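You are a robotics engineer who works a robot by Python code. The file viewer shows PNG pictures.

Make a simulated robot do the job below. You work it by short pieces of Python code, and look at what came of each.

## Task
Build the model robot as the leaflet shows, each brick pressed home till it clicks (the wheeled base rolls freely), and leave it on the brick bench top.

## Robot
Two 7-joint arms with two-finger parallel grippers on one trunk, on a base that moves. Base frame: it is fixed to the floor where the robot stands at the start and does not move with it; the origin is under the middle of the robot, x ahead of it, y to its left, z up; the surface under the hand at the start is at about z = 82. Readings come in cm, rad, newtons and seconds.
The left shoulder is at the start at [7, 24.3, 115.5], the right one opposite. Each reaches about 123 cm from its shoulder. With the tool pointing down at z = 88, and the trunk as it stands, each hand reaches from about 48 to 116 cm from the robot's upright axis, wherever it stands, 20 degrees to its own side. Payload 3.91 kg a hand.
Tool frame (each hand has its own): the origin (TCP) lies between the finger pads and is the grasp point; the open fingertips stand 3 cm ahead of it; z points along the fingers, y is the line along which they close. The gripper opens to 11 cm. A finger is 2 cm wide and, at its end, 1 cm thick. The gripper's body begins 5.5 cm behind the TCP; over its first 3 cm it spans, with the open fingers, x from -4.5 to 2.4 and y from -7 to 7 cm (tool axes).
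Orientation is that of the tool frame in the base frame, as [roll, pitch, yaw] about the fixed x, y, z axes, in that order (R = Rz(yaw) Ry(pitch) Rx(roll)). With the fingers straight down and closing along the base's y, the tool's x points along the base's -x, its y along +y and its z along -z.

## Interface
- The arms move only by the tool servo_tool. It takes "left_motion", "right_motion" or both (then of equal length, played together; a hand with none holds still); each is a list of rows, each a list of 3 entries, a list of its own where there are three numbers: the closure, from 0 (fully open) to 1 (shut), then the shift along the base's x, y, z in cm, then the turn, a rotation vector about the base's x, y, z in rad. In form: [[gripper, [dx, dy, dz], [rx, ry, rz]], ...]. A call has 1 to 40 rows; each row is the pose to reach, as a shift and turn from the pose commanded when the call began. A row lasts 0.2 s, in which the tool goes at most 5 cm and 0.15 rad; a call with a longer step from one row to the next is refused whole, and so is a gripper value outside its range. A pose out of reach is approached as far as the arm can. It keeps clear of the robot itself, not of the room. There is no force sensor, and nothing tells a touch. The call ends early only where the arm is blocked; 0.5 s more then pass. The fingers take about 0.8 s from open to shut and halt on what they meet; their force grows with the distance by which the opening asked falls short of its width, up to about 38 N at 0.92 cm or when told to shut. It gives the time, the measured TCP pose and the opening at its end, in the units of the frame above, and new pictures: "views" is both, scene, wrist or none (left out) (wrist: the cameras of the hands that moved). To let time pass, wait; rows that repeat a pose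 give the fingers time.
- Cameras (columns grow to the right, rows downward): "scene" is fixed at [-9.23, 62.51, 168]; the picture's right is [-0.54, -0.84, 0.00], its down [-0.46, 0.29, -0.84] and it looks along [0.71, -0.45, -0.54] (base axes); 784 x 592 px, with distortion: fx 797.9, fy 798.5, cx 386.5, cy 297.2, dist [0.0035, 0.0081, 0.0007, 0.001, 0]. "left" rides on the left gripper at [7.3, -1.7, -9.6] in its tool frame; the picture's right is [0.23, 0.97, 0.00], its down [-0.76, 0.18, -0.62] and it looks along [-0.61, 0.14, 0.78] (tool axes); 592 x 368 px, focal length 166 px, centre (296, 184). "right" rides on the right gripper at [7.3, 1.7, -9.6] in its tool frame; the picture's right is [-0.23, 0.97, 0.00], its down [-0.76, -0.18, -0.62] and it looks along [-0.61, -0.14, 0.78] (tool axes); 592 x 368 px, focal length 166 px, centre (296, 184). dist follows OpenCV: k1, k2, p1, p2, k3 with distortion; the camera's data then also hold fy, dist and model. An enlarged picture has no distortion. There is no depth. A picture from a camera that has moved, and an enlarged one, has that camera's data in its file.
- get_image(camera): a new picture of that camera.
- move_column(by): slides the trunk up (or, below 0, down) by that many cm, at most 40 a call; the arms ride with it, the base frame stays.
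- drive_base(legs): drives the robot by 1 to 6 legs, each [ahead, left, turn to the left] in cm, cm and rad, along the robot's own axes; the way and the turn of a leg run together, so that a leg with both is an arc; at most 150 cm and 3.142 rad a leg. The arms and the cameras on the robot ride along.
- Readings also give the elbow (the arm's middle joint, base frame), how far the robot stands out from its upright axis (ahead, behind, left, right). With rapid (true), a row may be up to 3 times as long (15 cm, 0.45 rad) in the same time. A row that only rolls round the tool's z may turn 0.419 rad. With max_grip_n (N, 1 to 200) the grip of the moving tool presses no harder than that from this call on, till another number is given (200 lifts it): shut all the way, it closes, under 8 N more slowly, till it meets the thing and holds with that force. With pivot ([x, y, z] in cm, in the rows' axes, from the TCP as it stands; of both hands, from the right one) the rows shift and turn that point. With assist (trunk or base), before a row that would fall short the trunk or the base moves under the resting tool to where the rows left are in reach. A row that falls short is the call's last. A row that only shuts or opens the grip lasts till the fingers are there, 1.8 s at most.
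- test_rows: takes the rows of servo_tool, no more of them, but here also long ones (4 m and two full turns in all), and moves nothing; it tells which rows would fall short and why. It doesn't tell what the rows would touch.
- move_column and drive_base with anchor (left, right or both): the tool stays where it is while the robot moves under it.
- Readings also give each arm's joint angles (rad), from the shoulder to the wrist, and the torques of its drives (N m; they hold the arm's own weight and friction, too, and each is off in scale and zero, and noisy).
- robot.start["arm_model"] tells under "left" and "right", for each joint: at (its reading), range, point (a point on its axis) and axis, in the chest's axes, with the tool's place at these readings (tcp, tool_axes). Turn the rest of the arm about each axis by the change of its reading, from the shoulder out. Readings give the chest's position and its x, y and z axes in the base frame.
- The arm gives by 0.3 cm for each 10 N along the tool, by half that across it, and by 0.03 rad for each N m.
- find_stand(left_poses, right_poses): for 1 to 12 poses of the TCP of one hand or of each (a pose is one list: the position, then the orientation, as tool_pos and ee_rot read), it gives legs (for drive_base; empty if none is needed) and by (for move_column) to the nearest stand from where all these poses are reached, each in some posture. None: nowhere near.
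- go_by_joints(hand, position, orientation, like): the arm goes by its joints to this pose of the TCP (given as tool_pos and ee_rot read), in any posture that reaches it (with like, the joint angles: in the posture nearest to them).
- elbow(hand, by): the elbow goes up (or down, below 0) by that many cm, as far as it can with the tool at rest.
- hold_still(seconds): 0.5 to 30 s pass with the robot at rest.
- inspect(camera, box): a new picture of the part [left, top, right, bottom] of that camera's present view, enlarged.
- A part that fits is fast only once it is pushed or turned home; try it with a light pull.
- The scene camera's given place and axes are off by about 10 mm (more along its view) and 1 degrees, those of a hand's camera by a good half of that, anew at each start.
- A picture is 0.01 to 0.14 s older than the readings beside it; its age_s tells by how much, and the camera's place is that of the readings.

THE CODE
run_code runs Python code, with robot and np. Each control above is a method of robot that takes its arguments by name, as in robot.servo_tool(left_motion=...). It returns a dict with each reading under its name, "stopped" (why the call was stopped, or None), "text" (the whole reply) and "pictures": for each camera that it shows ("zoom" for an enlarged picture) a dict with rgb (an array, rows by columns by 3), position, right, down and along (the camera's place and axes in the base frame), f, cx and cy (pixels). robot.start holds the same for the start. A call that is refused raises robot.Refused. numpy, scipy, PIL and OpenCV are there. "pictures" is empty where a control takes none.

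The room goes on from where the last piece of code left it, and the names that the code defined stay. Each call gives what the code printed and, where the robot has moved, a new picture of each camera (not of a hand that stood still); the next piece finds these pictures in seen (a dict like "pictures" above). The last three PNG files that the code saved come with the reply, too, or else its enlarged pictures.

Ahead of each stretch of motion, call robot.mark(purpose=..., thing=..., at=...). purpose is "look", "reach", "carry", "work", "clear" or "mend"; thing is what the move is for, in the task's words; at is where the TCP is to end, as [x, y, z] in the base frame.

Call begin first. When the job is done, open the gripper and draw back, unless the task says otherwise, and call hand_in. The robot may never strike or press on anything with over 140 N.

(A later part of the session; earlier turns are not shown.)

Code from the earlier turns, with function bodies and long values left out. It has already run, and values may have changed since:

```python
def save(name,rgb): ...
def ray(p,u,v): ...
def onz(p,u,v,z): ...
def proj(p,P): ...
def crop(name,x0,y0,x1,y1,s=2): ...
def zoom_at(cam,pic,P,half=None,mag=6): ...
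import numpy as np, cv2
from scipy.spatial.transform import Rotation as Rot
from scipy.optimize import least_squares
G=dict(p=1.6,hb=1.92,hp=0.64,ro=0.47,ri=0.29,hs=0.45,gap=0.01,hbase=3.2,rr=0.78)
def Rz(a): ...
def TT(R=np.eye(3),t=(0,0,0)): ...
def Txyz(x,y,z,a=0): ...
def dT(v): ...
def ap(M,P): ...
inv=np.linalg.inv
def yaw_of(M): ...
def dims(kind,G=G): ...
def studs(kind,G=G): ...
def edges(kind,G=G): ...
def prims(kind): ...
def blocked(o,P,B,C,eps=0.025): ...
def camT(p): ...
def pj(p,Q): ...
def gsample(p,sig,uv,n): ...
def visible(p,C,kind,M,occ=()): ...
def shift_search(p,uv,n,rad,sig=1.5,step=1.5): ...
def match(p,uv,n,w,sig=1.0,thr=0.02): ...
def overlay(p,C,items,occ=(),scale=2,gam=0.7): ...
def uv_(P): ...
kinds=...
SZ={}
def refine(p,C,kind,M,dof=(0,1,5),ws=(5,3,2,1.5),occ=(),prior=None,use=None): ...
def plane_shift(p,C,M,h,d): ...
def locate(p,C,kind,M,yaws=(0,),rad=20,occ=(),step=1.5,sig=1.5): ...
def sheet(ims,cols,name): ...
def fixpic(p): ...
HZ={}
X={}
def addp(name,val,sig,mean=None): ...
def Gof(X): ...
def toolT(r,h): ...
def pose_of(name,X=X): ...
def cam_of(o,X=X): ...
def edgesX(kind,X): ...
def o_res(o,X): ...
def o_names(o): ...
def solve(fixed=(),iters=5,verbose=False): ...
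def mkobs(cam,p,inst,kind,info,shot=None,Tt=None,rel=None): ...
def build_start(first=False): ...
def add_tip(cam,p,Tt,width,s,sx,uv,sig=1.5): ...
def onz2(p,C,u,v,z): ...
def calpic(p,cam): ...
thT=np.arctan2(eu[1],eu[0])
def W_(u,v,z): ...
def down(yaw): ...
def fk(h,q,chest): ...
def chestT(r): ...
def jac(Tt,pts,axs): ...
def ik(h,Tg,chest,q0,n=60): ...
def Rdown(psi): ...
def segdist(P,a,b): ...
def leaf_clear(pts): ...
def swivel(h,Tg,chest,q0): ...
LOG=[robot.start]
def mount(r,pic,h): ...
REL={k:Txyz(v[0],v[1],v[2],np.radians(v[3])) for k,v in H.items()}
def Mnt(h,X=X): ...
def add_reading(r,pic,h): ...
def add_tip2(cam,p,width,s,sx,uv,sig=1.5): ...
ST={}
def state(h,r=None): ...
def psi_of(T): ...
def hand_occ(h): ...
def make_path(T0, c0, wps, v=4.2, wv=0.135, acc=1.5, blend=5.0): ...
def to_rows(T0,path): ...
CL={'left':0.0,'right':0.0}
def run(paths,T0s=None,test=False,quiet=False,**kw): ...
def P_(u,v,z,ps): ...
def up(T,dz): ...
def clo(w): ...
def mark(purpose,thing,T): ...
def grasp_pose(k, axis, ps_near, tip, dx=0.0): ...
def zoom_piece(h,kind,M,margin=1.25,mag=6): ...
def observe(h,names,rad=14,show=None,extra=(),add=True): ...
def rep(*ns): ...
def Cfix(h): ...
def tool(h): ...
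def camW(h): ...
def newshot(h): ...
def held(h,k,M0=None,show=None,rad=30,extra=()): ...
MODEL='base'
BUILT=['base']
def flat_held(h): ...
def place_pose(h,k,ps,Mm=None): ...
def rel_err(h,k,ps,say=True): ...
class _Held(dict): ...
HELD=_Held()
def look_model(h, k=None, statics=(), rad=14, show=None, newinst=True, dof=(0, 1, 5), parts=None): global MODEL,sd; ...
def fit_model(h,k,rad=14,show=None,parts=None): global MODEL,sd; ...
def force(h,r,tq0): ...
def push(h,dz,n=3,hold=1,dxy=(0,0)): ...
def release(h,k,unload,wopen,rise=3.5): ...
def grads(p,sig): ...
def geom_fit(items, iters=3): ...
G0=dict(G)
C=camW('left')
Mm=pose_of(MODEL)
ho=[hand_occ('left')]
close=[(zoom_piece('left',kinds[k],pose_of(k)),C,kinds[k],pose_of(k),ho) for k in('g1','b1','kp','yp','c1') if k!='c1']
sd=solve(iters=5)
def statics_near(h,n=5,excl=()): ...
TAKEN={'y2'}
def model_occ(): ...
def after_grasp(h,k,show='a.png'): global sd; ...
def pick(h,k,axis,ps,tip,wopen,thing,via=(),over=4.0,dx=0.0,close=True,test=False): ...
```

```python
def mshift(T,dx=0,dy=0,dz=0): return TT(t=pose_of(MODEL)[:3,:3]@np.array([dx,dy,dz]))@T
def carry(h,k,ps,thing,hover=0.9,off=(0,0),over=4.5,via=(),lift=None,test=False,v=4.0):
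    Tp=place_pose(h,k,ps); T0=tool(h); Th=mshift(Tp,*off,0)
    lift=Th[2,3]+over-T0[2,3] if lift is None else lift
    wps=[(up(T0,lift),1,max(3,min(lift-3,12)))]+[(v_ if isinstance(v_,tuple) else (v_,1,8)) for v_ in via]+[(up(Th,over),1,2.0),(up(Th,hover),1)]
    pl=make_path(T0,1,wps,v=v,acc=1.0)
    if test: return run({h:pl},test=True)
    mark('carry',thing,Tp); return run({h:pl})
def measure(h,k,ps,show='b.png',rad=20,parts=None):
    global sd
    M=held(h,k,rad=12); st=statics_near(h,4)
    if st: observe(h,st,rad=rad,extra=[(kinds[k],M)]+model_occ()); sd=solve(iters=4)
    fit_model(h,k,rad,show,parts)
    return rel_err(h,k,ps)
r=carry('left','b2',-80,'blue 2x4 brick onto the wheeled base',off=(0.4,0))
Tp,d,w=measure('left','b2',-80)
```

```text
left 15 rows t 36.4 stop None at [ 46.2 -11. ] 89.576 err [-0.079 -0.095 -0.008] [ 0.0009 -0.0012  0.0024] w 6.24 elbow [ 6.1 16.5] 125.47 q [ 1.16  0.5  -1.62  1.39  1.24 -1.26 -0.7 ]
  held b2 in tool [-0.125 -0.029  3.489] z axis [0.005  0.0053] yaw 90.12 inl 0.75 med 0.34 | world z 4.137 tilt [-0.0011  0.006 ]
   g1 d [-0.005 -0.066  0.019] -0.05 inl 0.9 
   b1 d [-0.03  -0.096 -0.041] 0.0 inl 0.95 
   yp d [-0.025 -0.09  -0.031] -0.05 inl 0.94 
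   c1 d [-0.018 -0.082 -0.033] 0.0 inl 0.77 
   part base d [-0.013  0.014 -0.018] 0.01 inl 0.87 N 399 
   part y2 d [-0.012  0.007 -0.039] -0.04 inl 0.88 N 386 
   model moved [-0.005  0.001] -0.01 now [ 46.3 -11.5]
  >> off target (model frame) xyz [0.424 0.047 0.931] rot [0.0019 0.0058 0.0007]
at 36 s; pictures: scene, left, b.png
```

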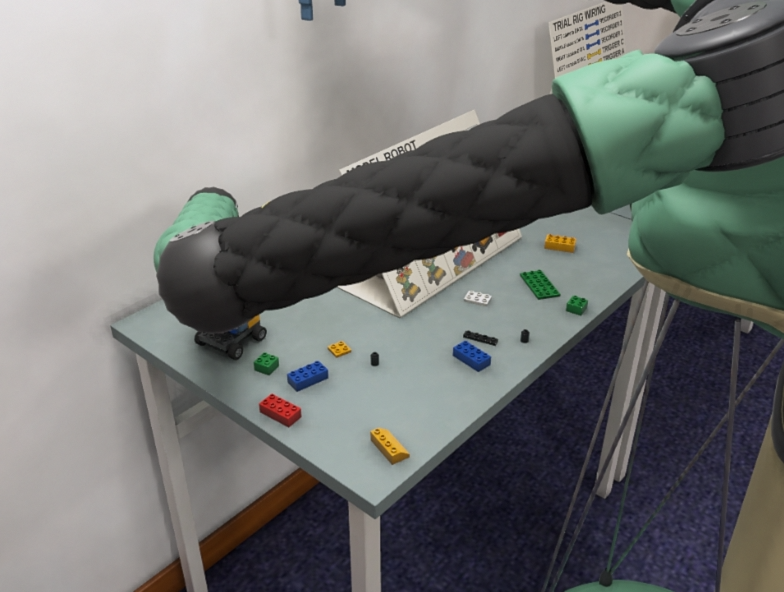

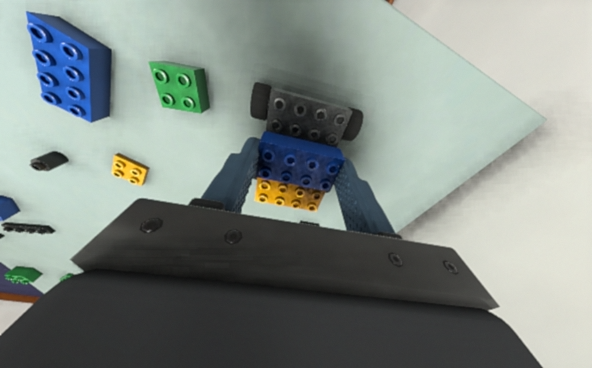

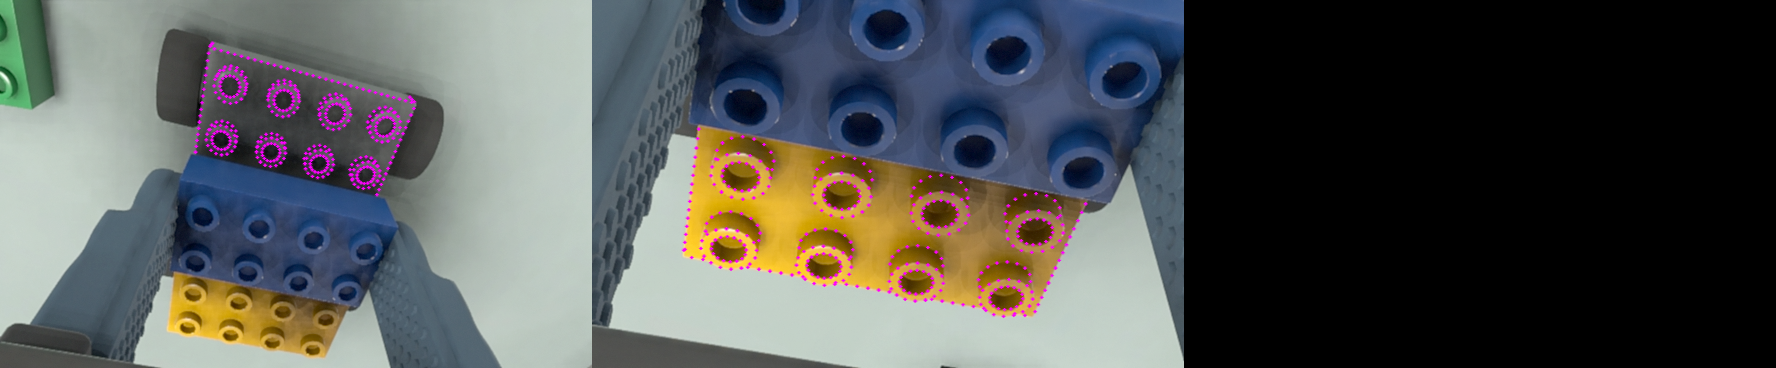

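```python
for k in REL:
    if k!='base': REL[k][2,3]-=0.02
BIAS={}
def held(h,k,M0=None,show=None,rad=30,extra=(),first=False):
    kd=kinds[k]; C=camW(h); T=tool(h)
    M0=T@HELD[h] if M0 is None else M0
    p=zoom_piece(h,kd,M0,margin=1.3); occ=[hand_occ(h)]+list(extra)
    M=locate(p,C,kd,M0,rad=rad,step=1.5,occ=occ)
    M,info=refine(p,C,kd,M,dof=(0,1,2,5) if kd!='rnd' else (0,1,2),ws=(5,4,3,2),occ=occ)
    M6,i6=refine(p,C,kd,M,dof=range(6) if kd!='rnd' else range(5),ws=(4,3,2,1.5),occ=occ)
    dt=(inv(M)@M6)[:2,2]
    if np.abs(dt).max()>0.018 and i6['med']<0.85*info['med']: M,info=M6,i6; print('  TILTED IN HAND',dt.round(3))
    else: M,info=refine(p,C,kd,M,dof=(0,1,2,5) if kd!='rnd' else (0,1,2),ws=(2,1.5),occ=occ)
    Hh=inv(T)@M; HELD[h]=Hh
    print('  held',k,'in tool',Hh[:3,3].round(3),'yaw',np.degrees(yaw_of(Hh)).round(2),'free-fit tilt',dt.round(4),'inl',round(info['inl'],2),'med',round(info['med'],2),'| world z',(M[2,3]-X['zt'][0]).round(3),'tilt',M[:2,2].round(4))
    if show: save(show,overlay(p,C,[(kd,M)],occ=occ))
    return M
def flat_held(h): pass
# keep the tilt found at the pick (flat on the table)
Hh=HELD['left']; c=ap(Hh,np.array([[0,0,1.6]]))[0]; Hh[:3,:3]=Rot.from_rotvec([0.002,-0.005,0]).as_matrix()@Hh[:3,:3]; Hh[:3,3]=c-Hh[:3,:3]@[0,0,1.6]; HELD['left']=Hh
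print(HELD['left'][:3,2]); M=held('left','b2',rad=9)
TQ={}
def seat(h,k,ps,thing,depth=0.1,off=(0,0)):
    Tp,d,w=rel_err(h,k,ps); Tp=mshift(Tp,*off); TQ[h]=np.array(ST[h]['r'][h+'_joint torques'])
    T0=tool(h); z1=min(0.7,d[2])
    n=2 if np.hypot(d[0],d[1])>0.15 else 1
    pl=[]
    for i in range(n):
        f=(i+1)/n; A=up(Tp,z1); B=A.copy(); B[:3,3]=T0[:3,3]+f*(A[:3,3]-T0[:3,3]); pl.append((B,1.0))
    pl+=[(up(Tp,z1-(z1-depth)*f),1.0) for f in(0.15,0.55,1.0)]
    mark('work',thing,Tp); ST[h]['cmd_z']=depth
    return run({h:pl})
r=seat('left','b2',-80,'press the blue 2x4 brick home')
Tp,d,w=measure('left','b2',-80); print(force('left',r,TQ['left']))
```

```text
[ 0.01030005  0.00732803 -0.9999201 ]
  held b2 in tool [-0.129 -0.035  3.477] yaw 90.16 free-fit tilt [-0.0011 -0.0033] inl 0.8 med 0.38 | world z 4.182 tilt [-0.0013  0.0115]
  >> off target (model frame) xyz [0.419 0.053 0.962] rot [0.0039 0.0109 0.    ]
left 5 rows t 37.7 stop None at [ 46.4 -11.4] 88.967 err [0.083 0.071 0.219] [-0.001   0.0032  0.0007] w 6.24 elbow [ 6.7 15.9] 125.2 q [ 1.16  0.48 -1.62  1.38  1.23 -1.26 -0.7 ]
  held b2 in tool [-0.118 -0.039  3.458] yaw 90.17 free-fit tilt [0.0019 0.0007] inl 0.84 med 0.38 | world z 3.558 tilt [0.0032 0.001 ]
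   g1 d [ 0.085  0.097 -0.001] -0.0 inl 0.92 
   b1 d [ 0.066  0.067 -0.052] 0.03 inl 0.96 
   yp d [ 0.084  0.087 -0.029] -0.01 inl 0.94 
   c1 d [ 0.085  0.073 -0.039] 0.0 inl 0.74 
   part base d [-0.003 -0.009 -0.016] 0.12 inl 0.88 N 402 
   part y2 d [-0.003 -0.019 -0.022] 0.07 inl 0.91 N 386 
   model moved [-0.013 -0.018] 0.11 now [ 46.4 -11.5]
  >> off target (model frame) xyz [0.019 0.019 0.37 ] rot [ 0.0036 -0.0012 -0.0028]
[-7.  -2.4  8. ]
at 38 s; pictures: scene, left, b.png
```

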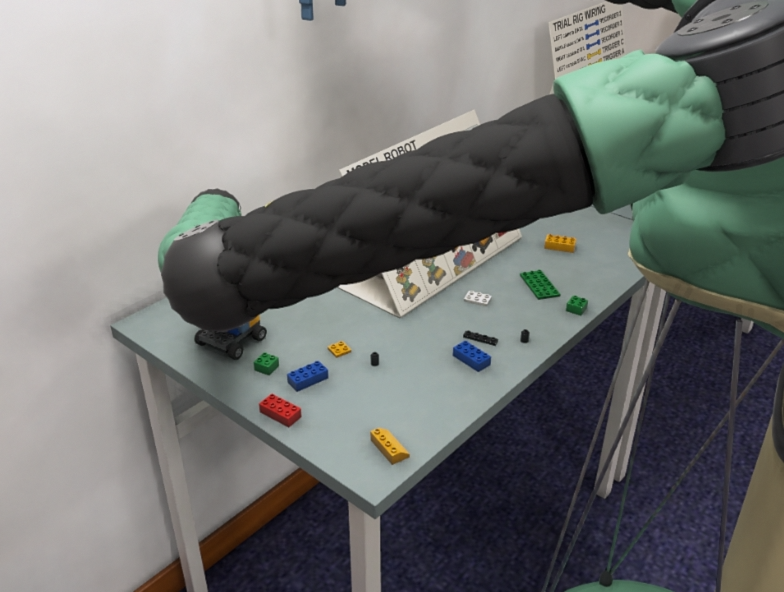

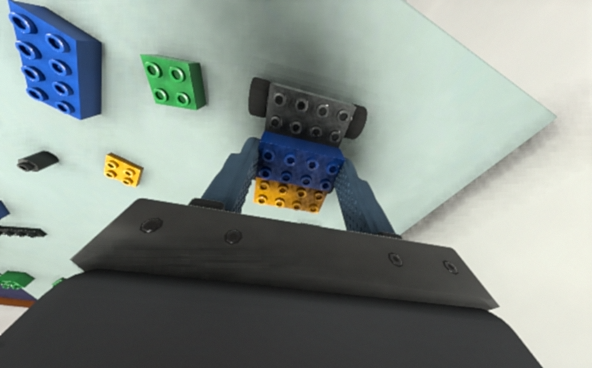

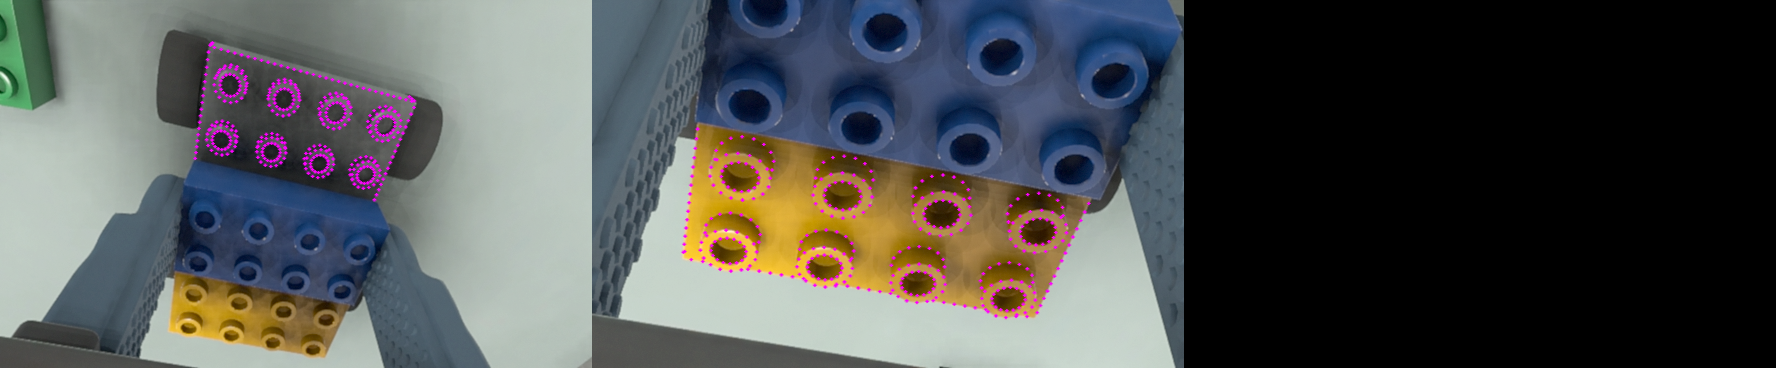

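```python
def press(h,k,ps,to=-1.3,n=4,show='b.png',parts=None):
    r=push(h,ST[h]['cmd_z']-to,n=n,hold=0); ST[h]['cmd_z']=to
    Tp,d,w=measure(h,k,ps,show,parts=parts); ST[h]['gap']=d[2]; print('force',force(h,r,TQ[h])); return d
d=press('left','b2',-80)
```

```text
left 4 rows t 39.1 stop None at [ 46.4 -11.5] 88.71 err [ 0.095 -0.047  1.107] [-0.0023 -0.0005  0.0011] w 6.23 elbow [ 6.6 15.5] 124.59 q [ 1.15  0.48 -1.62  1.36  1.23 -1.26 -0.71]
  held b2 in tool [-0.131 -0.035  3.482] yaw 90.18 free-fit tilt [-0.0022  0.0002] inl 0.88 med 0.29 | world z 3.283 tilt [0.0033 0.0029]
   g1 d [0.061 0.046 0.074] -0.02 inl 0.91 
   b1 d [0.042 0.019 0.028] 0.05 inl 0.96 
   yp d [0.06  0.045 0.048] -0.01 inl 0.95 
   c1 d [0.054 0.021 0.028] -0.0 inl 0.72 
   part base d [-0.091  0.002 -0.01 ] 0.03 inl 0.89 N 400 
   part y2 d [-0.102 -0.003 -0.022] -0.07 inl 0.91 N 420 
   model moved [-0.089 -0.002] 0.01 now [ 46.4 -11.6]
  >> off target (model frame) xyz [-0.003  0.012  0.017] rot [ 0.0048  0.0012 -0.0025]
force [-14.   -8.8  32. ]
at 39 s; pictures: scene, left, b.png
```

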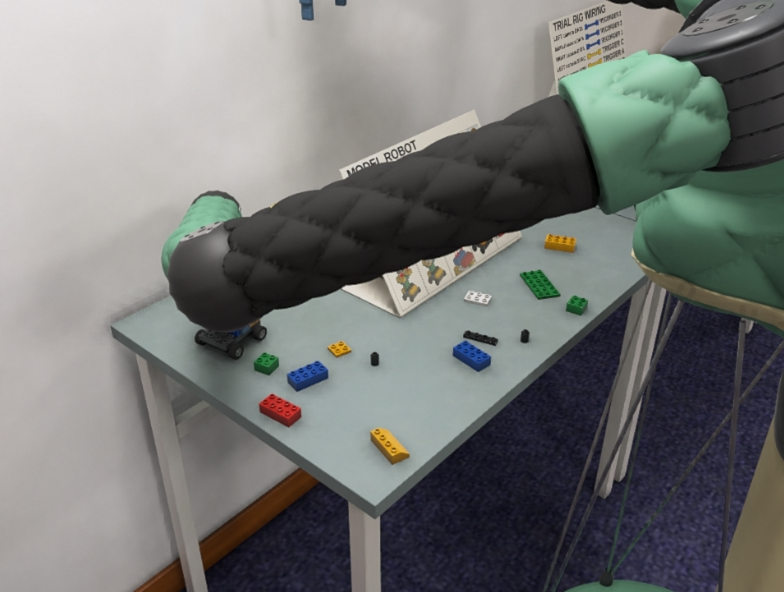

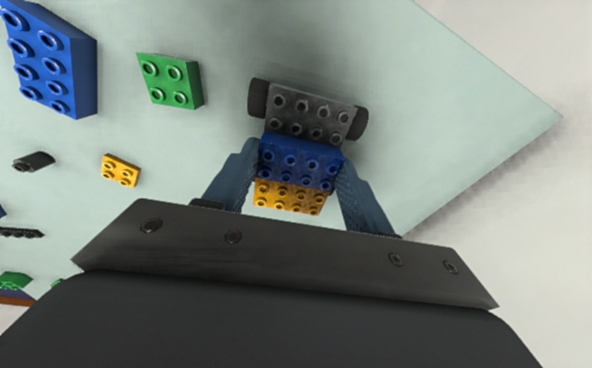

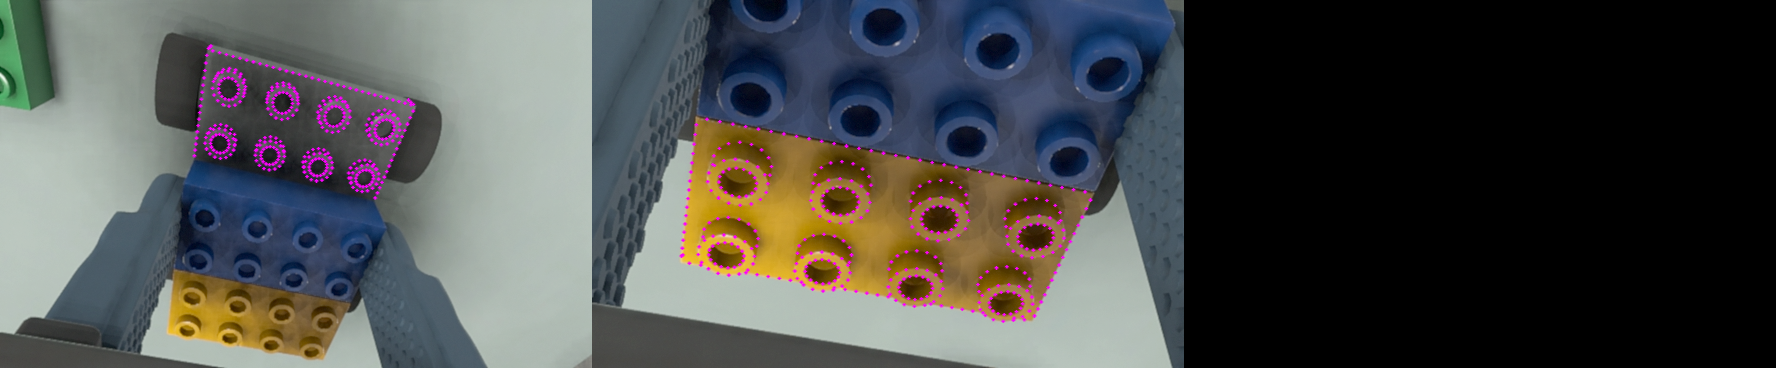

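```python
def finish(h,k,wopen,rise=3.5,check=True,parts=None):
    global sd
    r=release(h,k,ST[h]['gap']-ST[h]['cmd_z'],wopen,rise)
    if check:
        st=statics_near(h,4)
        if st: observe(h,st,rad=20,extra=model_occ()); sd=solve(iters=4)
        fit_model(h,None,24,'b.png',parts)
    return r
r=finish('left','b2',8.4)
r=pick('left','slope',0,-107,0.45,8.4,'yellow slope brick (step 2)',dx=0.15)
M=after_grasp('left','slope')
```

```text
left 8 rows t 41.2 stop None at [ 46.2 -11.4] 92.248 err [-0.147  0.011 -1.232] [ 0.0071 -0.0047 -0.0006] w 8.44 elbow [ 6.4 16.9] 126.43 q [ 1.18  0.5  -1.61  1.43  1.24 -1.3  -0.68]
   g1 d [-0.057 -0.012  0.138] -0.05 inl 0.82 
   b1 d [-0.087 -0.043  0.054] -0.01 inl 0.94 
   kp d [-0.069 -0.07   0.078] -0.13 inl 0.93 
   yp d [-0.081 -0.04   0.072] -0.05 inl 0.93 
   part base d [-0.022 -0.004  0.014] -0.56 inl 0.86 N 403 
   part y2 d [-0.028  0.021 -0.004] -0.63 inl 0.89 N 430 
   part b2 d [-0.022 -0.005  0.024] -0.57 inl 0.86 N 476 
   model moved [-0.025 -0.008] -0.55 now [ 46.4 -11.6]
left 17 rows t 46.2 stop None at [ 6.1 -9.6] 85.459 err [-0.007  0.027  0.059] [-0.0083  0.0045 -0.0024] w 6.31 elbow [-15.2  30.9] 125.75 q [ 1.    0.95 -1.86  2.17  0.82 -1.18 -0.7 ]
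   b1 d [-0.035 -0.039  0.064] 0.09 inl 0.97 
   yp d [-0.091 -0.013  0.089] -0.04 inl 0.89 
  held slope in tool [-0.222 -0.011  3.414] yaw 89.84 free-fit tilt [0.0045 0.0028] inl 0.74 med 0.27 | world z 0.04 tilt [0. 0.]
at 46 s; pictures: scene, left, b.png, a.png
```

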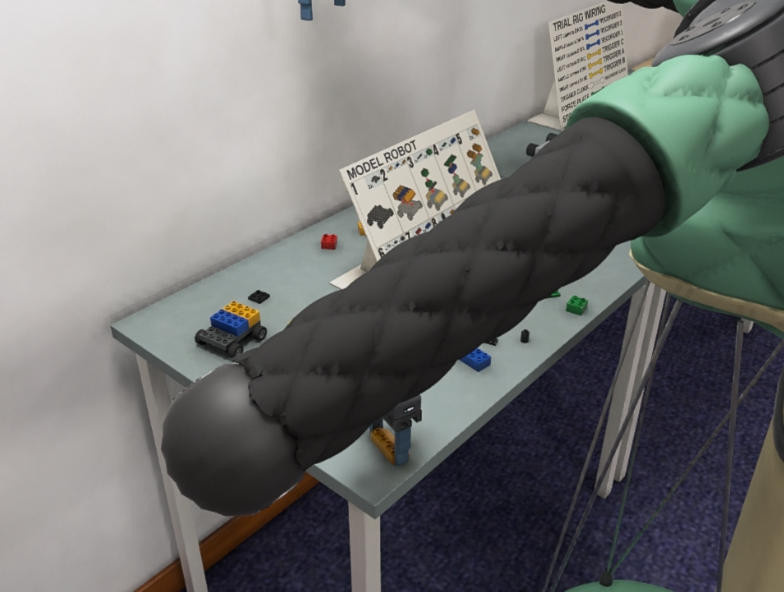

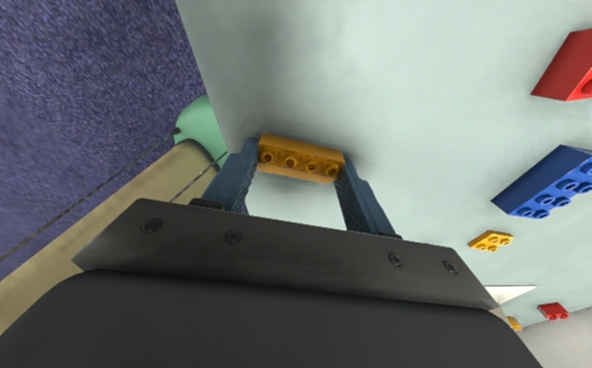

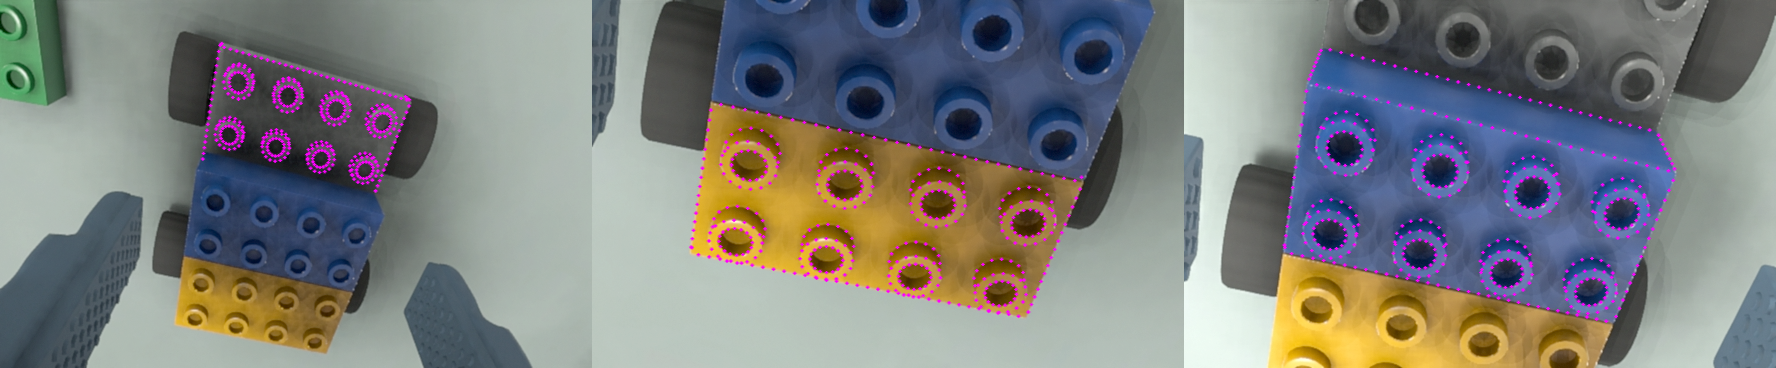

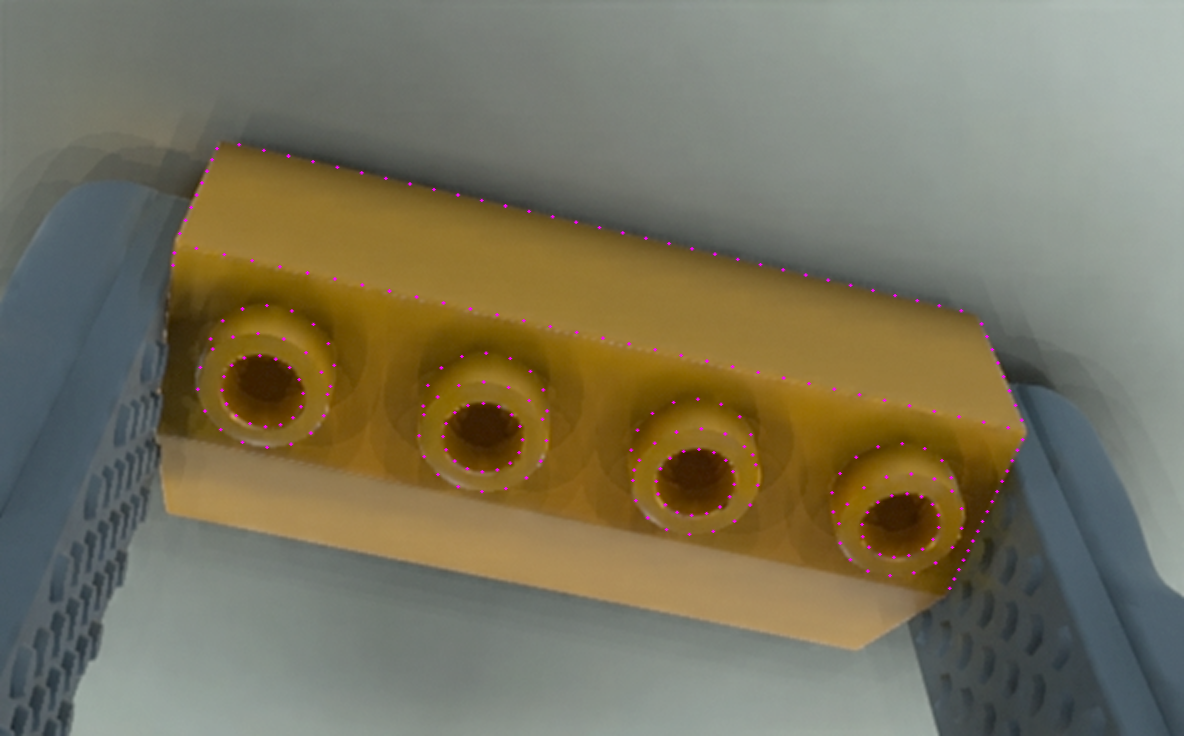

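```python
print(r['text'])
for x in LOG[-8:]: print(x['clock'],x['right_tool_pos'],x['right_elbow'],x['robot x, y, heading'],x['chest position'])
g=robot.get_image(camera='right'); save('a.png',g['pictures']['right']['rgb'])
save('b.png',robot.inspect(camera='scene',box=[280,0,620,256])['pictures']['zoom']['rgb'])
```

```text
clock: 46.2
left_tool_pos: [69.27, 13.98, 85.4]
left_ee_rot: [-3.136, 0.007, 1.572]
left_grip_width: 6.31
left_joint angles: [0.998, 0.953, -1.864, 2.171, 0.815, -1.185, -0.698]
left_joint torques: [22.37, 16.31, 11.54, 9.24, 0.21, -0.06, -0.12]
left_elbow: [37.27, 46.54, 125.75]
right_tool_pos: [128.57, -8.87, 135.46]
right_ee_rot: [-3.141, -0.003, -2.592]
right_grip_width: 10.98
right_joint angles: [1.375, 0.784, -1.098, 1.641, -1.7, 1.908, -2.34]
right_joint torques: [42.64, 5.58, 16.21, 3.29, -0.21, -0.13, 0.67]
right_elbow: [113.9, -54.7, 139.01]
left joints allow a turn about the tool's z of: [2.618, -5.061]
trunk travel left (down, up): [-89.8, 4.2]
robot x, y, heading: [42.02, -27.89, 0.548]
stands out: [90.5, 27.0, 75.0, 69.8]
chest position: [43.02, -27.58, 145.24]
chest axes: [[0.8522, 0.5231, -0.0089], [-0.5232, 0.8522, -0.0001], [0.0076, 0.0048, 1.0]]
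24.8 [128.57, -9.11, 135.5] [113.7, -54.76, 138.92] [42.02, -27.89, 0.548] [42.86, -27.95, 145.17]
27.1 [128.68, -8.85, 135.46] [113.84, -55.16, 138.87] [42.02, -27.89, 0.548] [43.46, -27.65, 145.07]
32.3 [128.63, -8.8, 135.48] [113.77, -54.83, 138.88] [42.02, -27.89, 0.548] [43.22, -27.75, 145.2]
36.4 [128.65, -8.84, 135.46] [113.47, -55.09, 138.99] [42.02, -27.89, 0.548] [43.45, -27.64, 145.09]
37.7 [128.6, -9.2, 135.41] [113.64, -54.91, 138.94] [42.02, -27.89, 0.548] [43.37, -27.67, 145.05]
39.1 [128.56, -9.21, 135.39] [113.47, -54.62, 139.0] [42.01, -27.89, 0.548] [42.91, -27.89, 145.01]
41.2 [128.59, -9.03, 135.42] [113.72, -54.87, 139.12] [42.02, -27.89, 0.548] [43.4, -27.63, 145.01]
46.2 [128.57, -8.87, 135.46] [113.9, -54.7, 139.01] [42.02, -27.89, 0.548] [43.02, -27.58, 145.24]
at 46 s; pictures: a.png, b.png
```

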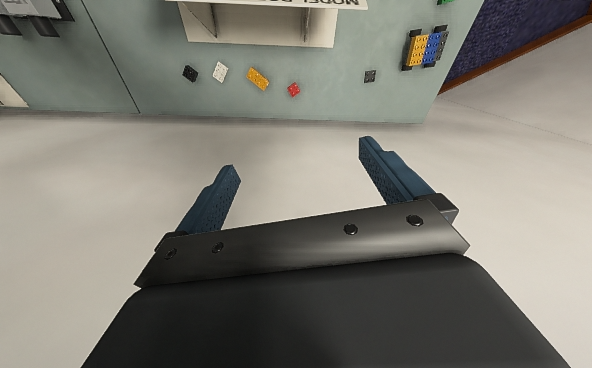

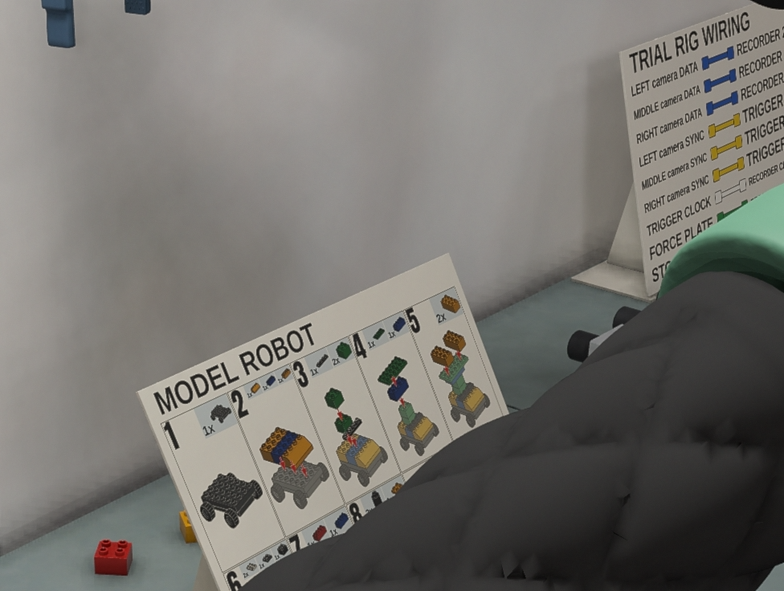

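```python
Tp=place_pose('left','slope',100); print(np.degrees(psi_of(Tp)-thT),np.degrees(psi_of(tool('left'))-thT))
via=[(P_(25,-9,93.5,-3),1,12)]
t=carry('left','slope',100,'',off=(0.4,0),via=via,test=True)
if 'every row' in t['text']:
    r=carry('left','slope',100,'yellow slope brick onto the wheeled base',off=(0.4,0),via=via)
    Tp,d,w=measure('left','slope',100)
```

```text
99.0435520568524 -106.80513235481178
33 rows: left hand would fall short: row 27, 28, 29, 30, 31, 32, 33 (row 27: joint 7 at its end (1 is at the shoulder); short by 0.3 cm and 1.187 rad; another posture of the arm reaches the last pose; with assist the robot looks for a place from which the rows are in reach)
at 46 s; pictures: scene
```

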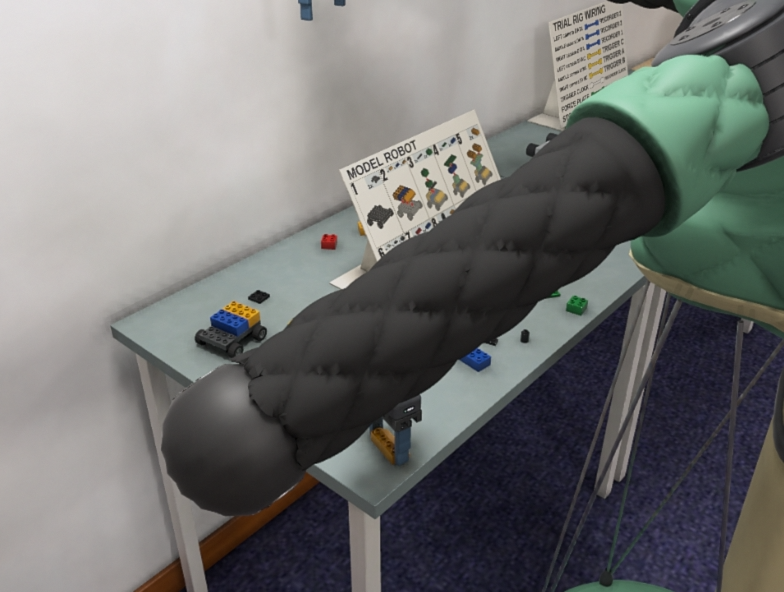

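```python
def to_rows(T0,path):
    rows=[]; prev=np.zeros(3)
    for T,c in path:
        w=Rot.from_matrix(T[:3,:3]@T0[:3,:3].T).as_rotvec(); a=np.linalg.norm(w)
        if a>1e-6:
            w2=w*(a-2*np.pi)/a
            if np.linalg.norm(w2-prev)<np.linalg.norm(w-prev): w=w2
        prev=w; rows.append([c,[float(x) for x in T[:3,3]-T0[:3,3]],[float(x) for x in w]])
    return rows
t=carry('left','slope',100,'',off=(0.4,0),via=via,test=True)
if 'every row' in t['text']:
    r=carry('left','slope',100,'yellow slope brick onto the wheeled base',off=(0.4,0),via=via)
    Tp,d,w=measure('left','slope',100)
```

```text
33 rows: every row is in reach
left 33 rows t 53.7 stop None at [45.8 -8.3] 89.322 err [ 0.004 -0.009 -0.162] [-0.006   0.0003  0.0037] w 6.31 elbow [ 0.8 14.9] 115.54 q [ 0.9   0.49 -1.2   1.39  0.99 -1.48  2.28]
  held slope in tool [-0.201 -0.021  3.386] yaw 89.9 free-fit tilt [0.0075 0.0327] inl 0.75 med 0.33 | world z 3.985 tilt [0.0003 0.006 ]
   g1 d [-0.056 -0.004 -0.018] -0.07 inl 0.9 
   b1 d [-0.076 -0.012 -0.034] 0.18 inl 0.9 
   red d [-0.052 -0.017 -0.004] -0.04 inl 0.92 
   part y2 d [-0.01  -0.006  0.024] -0.04 inl 0.75 N 430 
   part b2 d [-0.029 -0.011  0.027] -0.04 inl 0.73 N 431 
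   model moved [-0.015 -0.006] -0.08 now [ 46.4 -11.6]
  >> off target (model frame) xyz [ 0.337 -0.047  0.798] rot [0.0023 0.0063 0.0033]
at 54 s; pictures: scene, left, b.png
```

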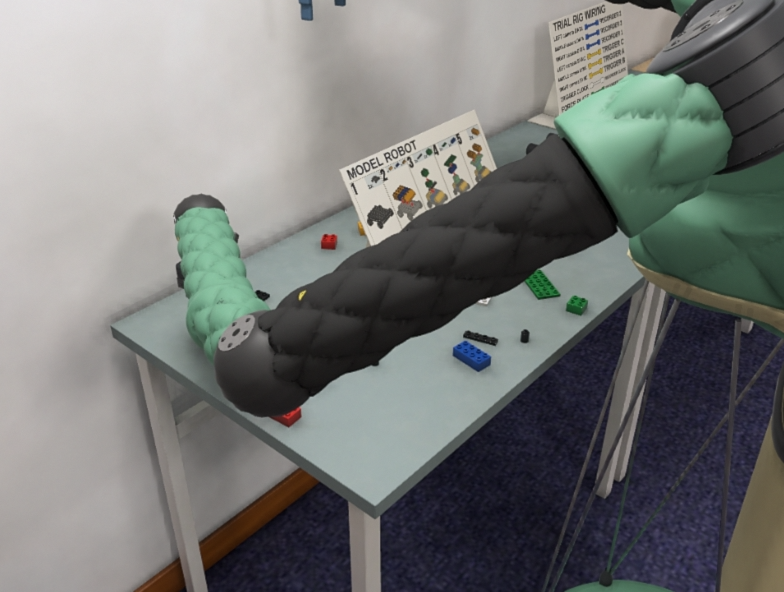

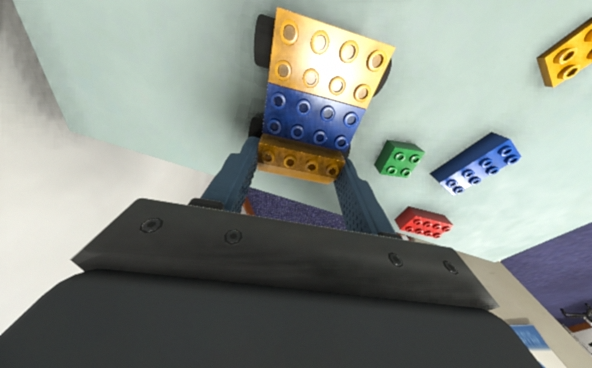

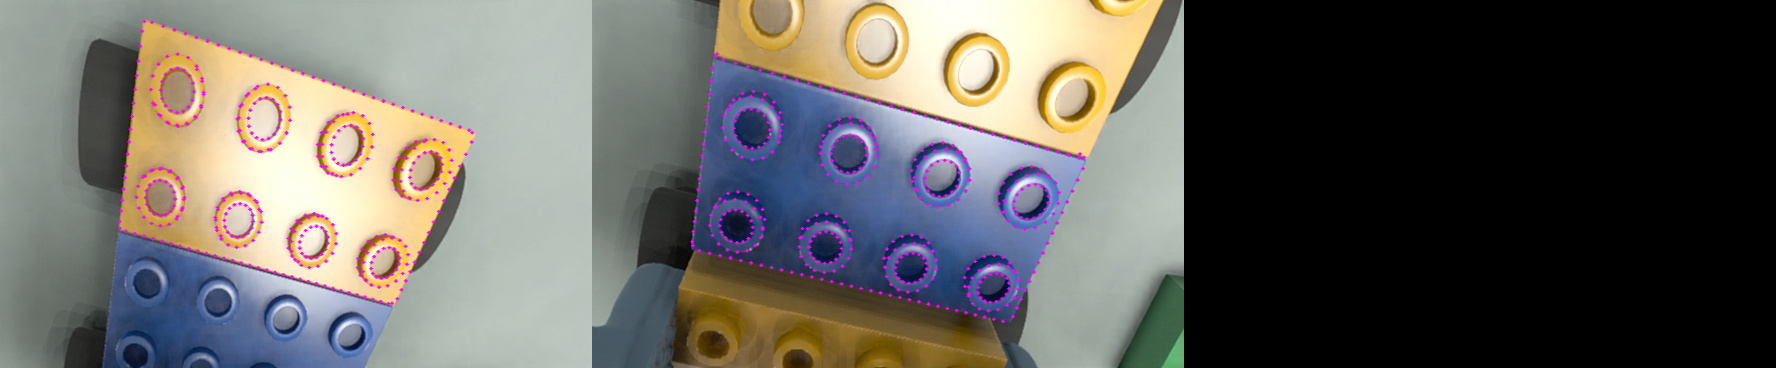

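```python
def measure(h,k,ps,show='b.png',rad=20,parts=None):
    global sd
    M=held(h,k,rad=9,extra=model_occ()); st=statics_near(h,4)
    if st: observe(h,st,rad=rad,extra=[(kinds[k],M)]+model_occ()); sd=solve(iters=4)
    fit_model(h,k,rad,show,parts)
    return rel_err(h,k,ps)
M=held('left','slope',rad=9,extra=model_occ())
r=seat('left','slope',100,'press the yellow slope brick home')
Tp,d,w=measure('left','slope',100); print(force('left',r,TQ['left']))
```

```text
held slope in tool [-0.196 -0.022  3.375] yaw 89.84 free-fit tilt [ 0.0039 -0.0055] inl 0.84 med 0.33 | world z 4.016 tilt [-0.0007  0.0067]
  >> off target (model frame) xyz [ 0.338 -0.046  0.796] rot [0.0023 0.0063 0.0045]
left 5 rows t 54.9 stop None at [45.8 -8.7] 89.038 err [-0.023 -0.051  0.381] [-0.0015  0.0019 -0.0016] w 6.31 elbow [ 1.  14.6] 115.67 q [ 0.9   0.48 -1.2   1.38  0.98 -1.48  2.29]
  held slope in tool [-0.193 -0.022  3.372] yaw 89.86 free-fit tilt [0.007  0.0004] inl 0.86 med 0.37 | world z 3.704 tilt [0.0019 0.0015]
   g1 d [ 0.041 -0.017  0.07 ] -0.24 inl 0.9 
   b1 d [ 0.025 -0.005  0.075] -0.06 inl 0.9 
   red d [ 0.071 -0.006  0.086] -0.17 inl 0.93 
   part y2 d [-0.069 -0.01   0.036] 0.04 inl 0.71 N 429 
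   part b2 d [-0.086 -0.005  0.026] 0.06 inl 0.77 N 430 
   model moved [-0.072  0.001] 0.02 now [ 46.4 -11.7]
  >> off target (model frame) xyz [0.07  0.068 0.443] rot [ 0.0007 -0.0005 -0.0012]
[-2.7 -0.7  4.5]
at 55 s; pictures: scene, left, b.png
```

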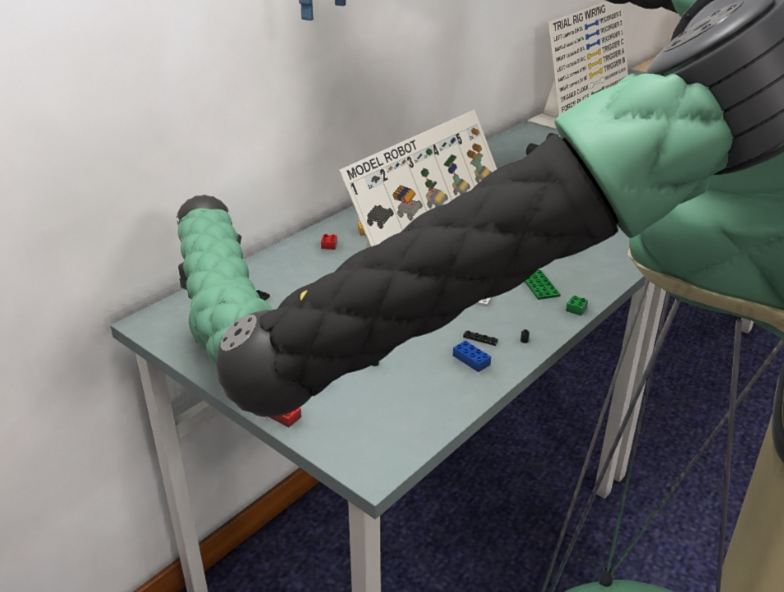

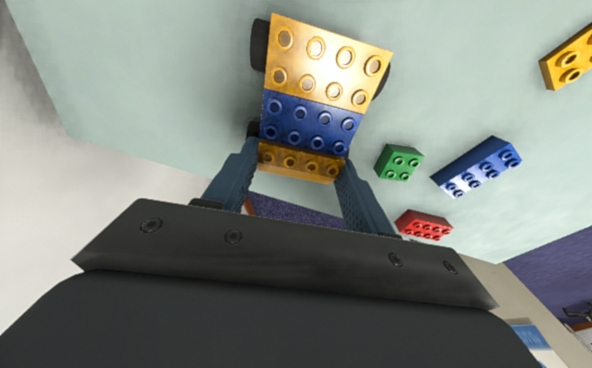

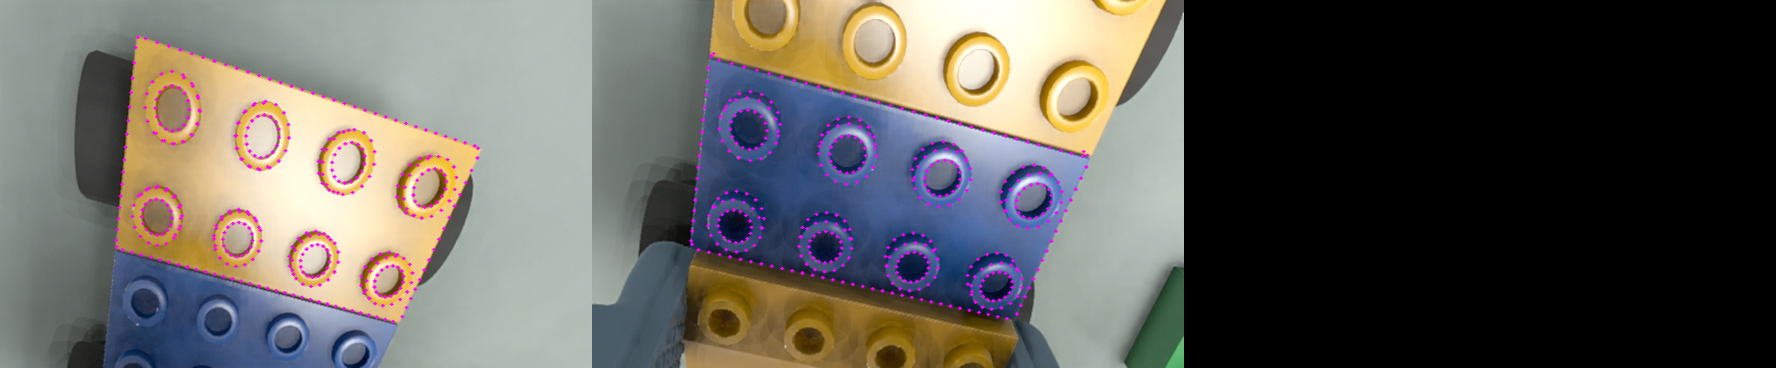

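```python
def nudge(h,k,ps,z,purpose=None,thing=None,gain=1.0,rot=True,n=2):
    # shift the commanded pose by the measured sideways error, to z over home
    Tp,d,w=rel_err(h,k,ps,say=False); T=tool(h); Rm=pose_of(MODEL)[:3,:3]
    cz=ST[h].get('cmd_z'); dz=z-(d[2] if cz is None else cz)
    c=(T@HELD[h])[:3,3]; wv=-Rm@(w*[0,0,1]) if rot else np.zeros(3); pl=[]
    for i in range(n):
        f=(i+1)/n; R=Rot.from_rotvec(wv*f).as_matrix()
        pl.append((TT(R,c-R@c+Rm@np.array([-gain*d[0]*f,-gain*d[1]*f,dz*min(1,f*(2 if dz>0 else 1))]))@T,1.0))
    if purpose: mark(purpose,thing,Tp)
    ST[h]['cmd_z']=z
    return run({h:pl})
r=nudge('left','slope',100,0.62,'mend','line up the yellow slope brick')
Tp,d,w=measure('left','slope',100)
p=zoom_piece('left','b24',mshift(tool('left')@HELD['left'],-1,0,0),margin=1.2); save('a.png',cv2.resize((255*(p['rgb']/255.)**.6).astype(np.uint8),None,fx=2,fy=2,interpolation=cv2.INTER_CUBIC))
```

```text
left 2 rows t 55.7 stop None at [45.9 -8.9] 89.38 err [ 0.049 -0.103 -0.138] [-0.0007  0.0028 -0.0022] w 6.31 elbow [ 1.2 14.4] 115.66 q [ 0.9   0.48 -1.2   1.39  0.98 -1.48  2.29]
  held slope in tool [-0.202 -0.019  3.387] yaw 89.84 free-fit tilt [ 0.0058 -0.0028] inl 0.83 med 0.36 | world z 4.039 tilt [0.0036 0.0006]
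   g1 d [-0.005 -0.09   0.139] -0.21 inl 0.91 
   b1 d [-0.017 -0.08   0.141] -0.0 inl 0.91 
   red d [ 0.007 -0.08   0.146] -0.1 inl 0.92 
   part y2 d [ 0.019 -0.013  0.048] 0.03 inl 0.71 N 428 
   part b2 d [-0.001 -0.008  0.034] 0.05 inl 0.76 N 428 
   model moved [ 0.017 -0.001] 0.01 now [ 46.4 -11.7]
  >> off target (model frame) xyz [-0.043 -0.038  0.704] rot [ 0.0023 -0.0015 -0.001 ]
at 56 s; pictures: scene, b.png, a.png
```

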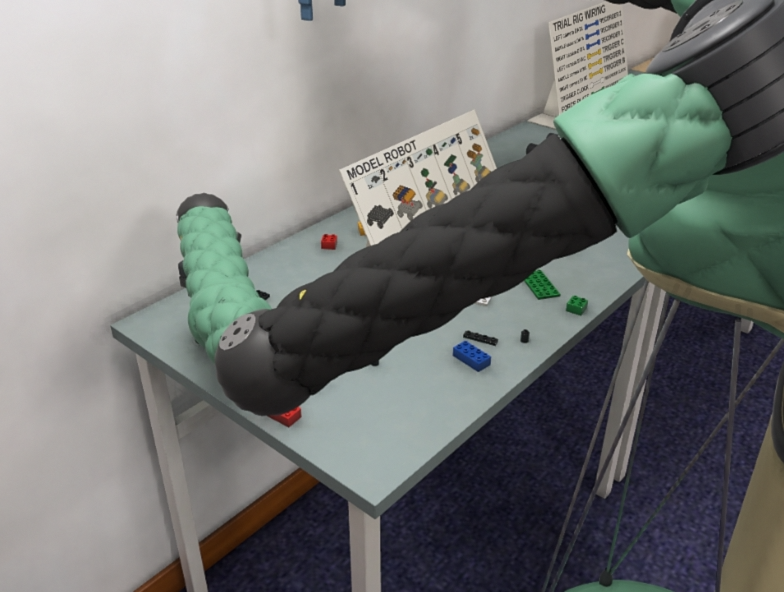

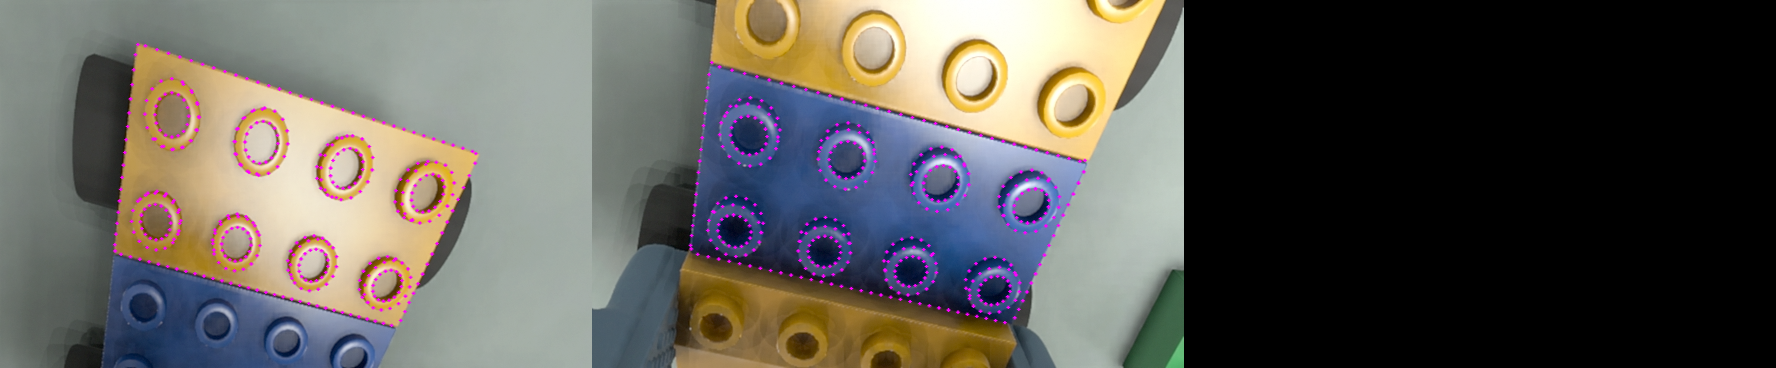

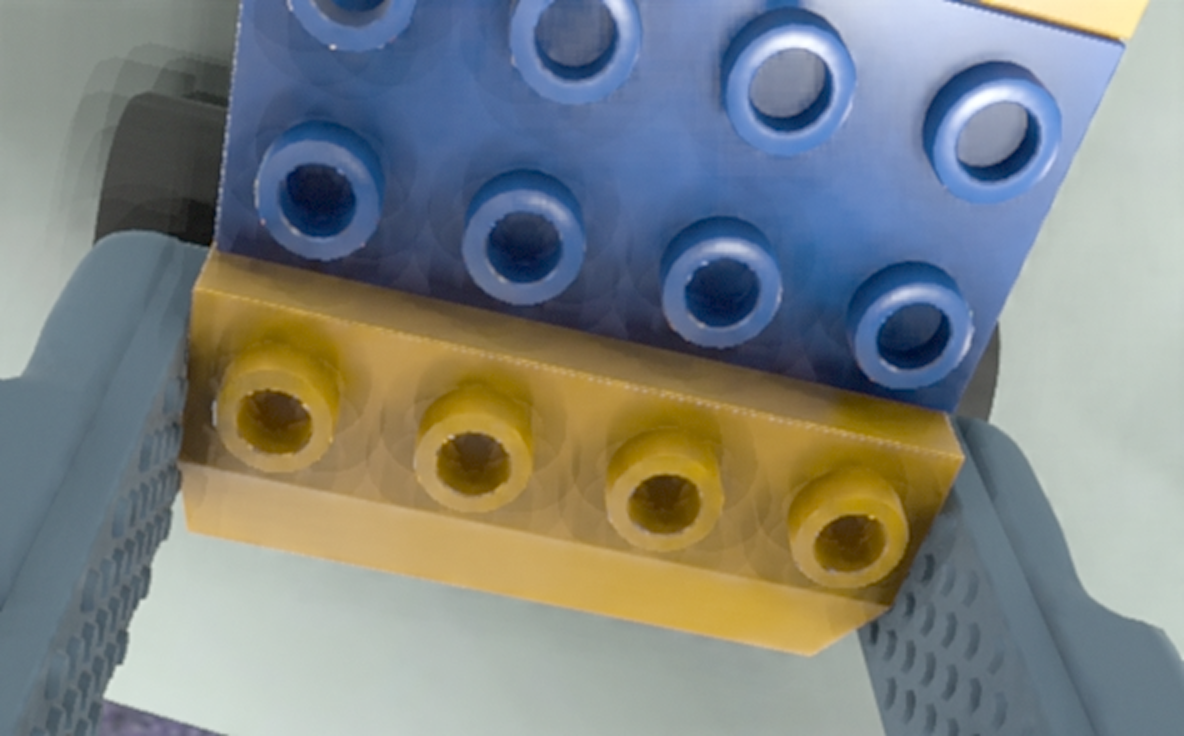

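```python
r=nudge('left','slope',100,0.1,'work','press the yellow slope brick home',gain=0.3,rot=False,n=3)
Tp,d,w=measure('left','slope',100); print(force('left',r,TQ['left']))
```

```text
left 3 rows t 56.5 stop None at [46.  -8.7] 88.795 err [-0.     0.137  0.053] [ 0.      0.0004 -0.0005] w 6.31 elbow [ 0.8 14.4] 115.31 q [ 0.9   0.48 -1.2   1.38  0.97 -1.48  2.28]
  held slope in tool [-0.204 -0.02   3.395] yaw 89.91 free-fit tilt [ 0.0065 -0.004 ] inl 0.85 med 0.34 | world z 3.462 tilt [ 0.0031 -0.0004]
   g1 d [ 0.042  0.11  -0.083] -0.21 inl 0.92 
   b1 d [ 0.028  0.117 -0.072] 0.0 inl 0.9 
   red d [ 0.092  0.114 -0.036] -0.18 inl 0.92 
   part y2 d [0.029 0.007 0.027] -0.13 inl 0.74 N 428 
   part b2 d [0.008 0.001 0.021] -0.14 inl 0.76 N 428 
   model moved [ 0.036 -0.004] -0.16 now [ 46.4 -11.6]
  >> off target (model frame) xyz [-0.036  0.015  0.362] rot [ 0.0012 -0.0014  0.001 ]
[-2.8 -0.9  6.2]
at 57 s; pictures: scene, left, b.png
```

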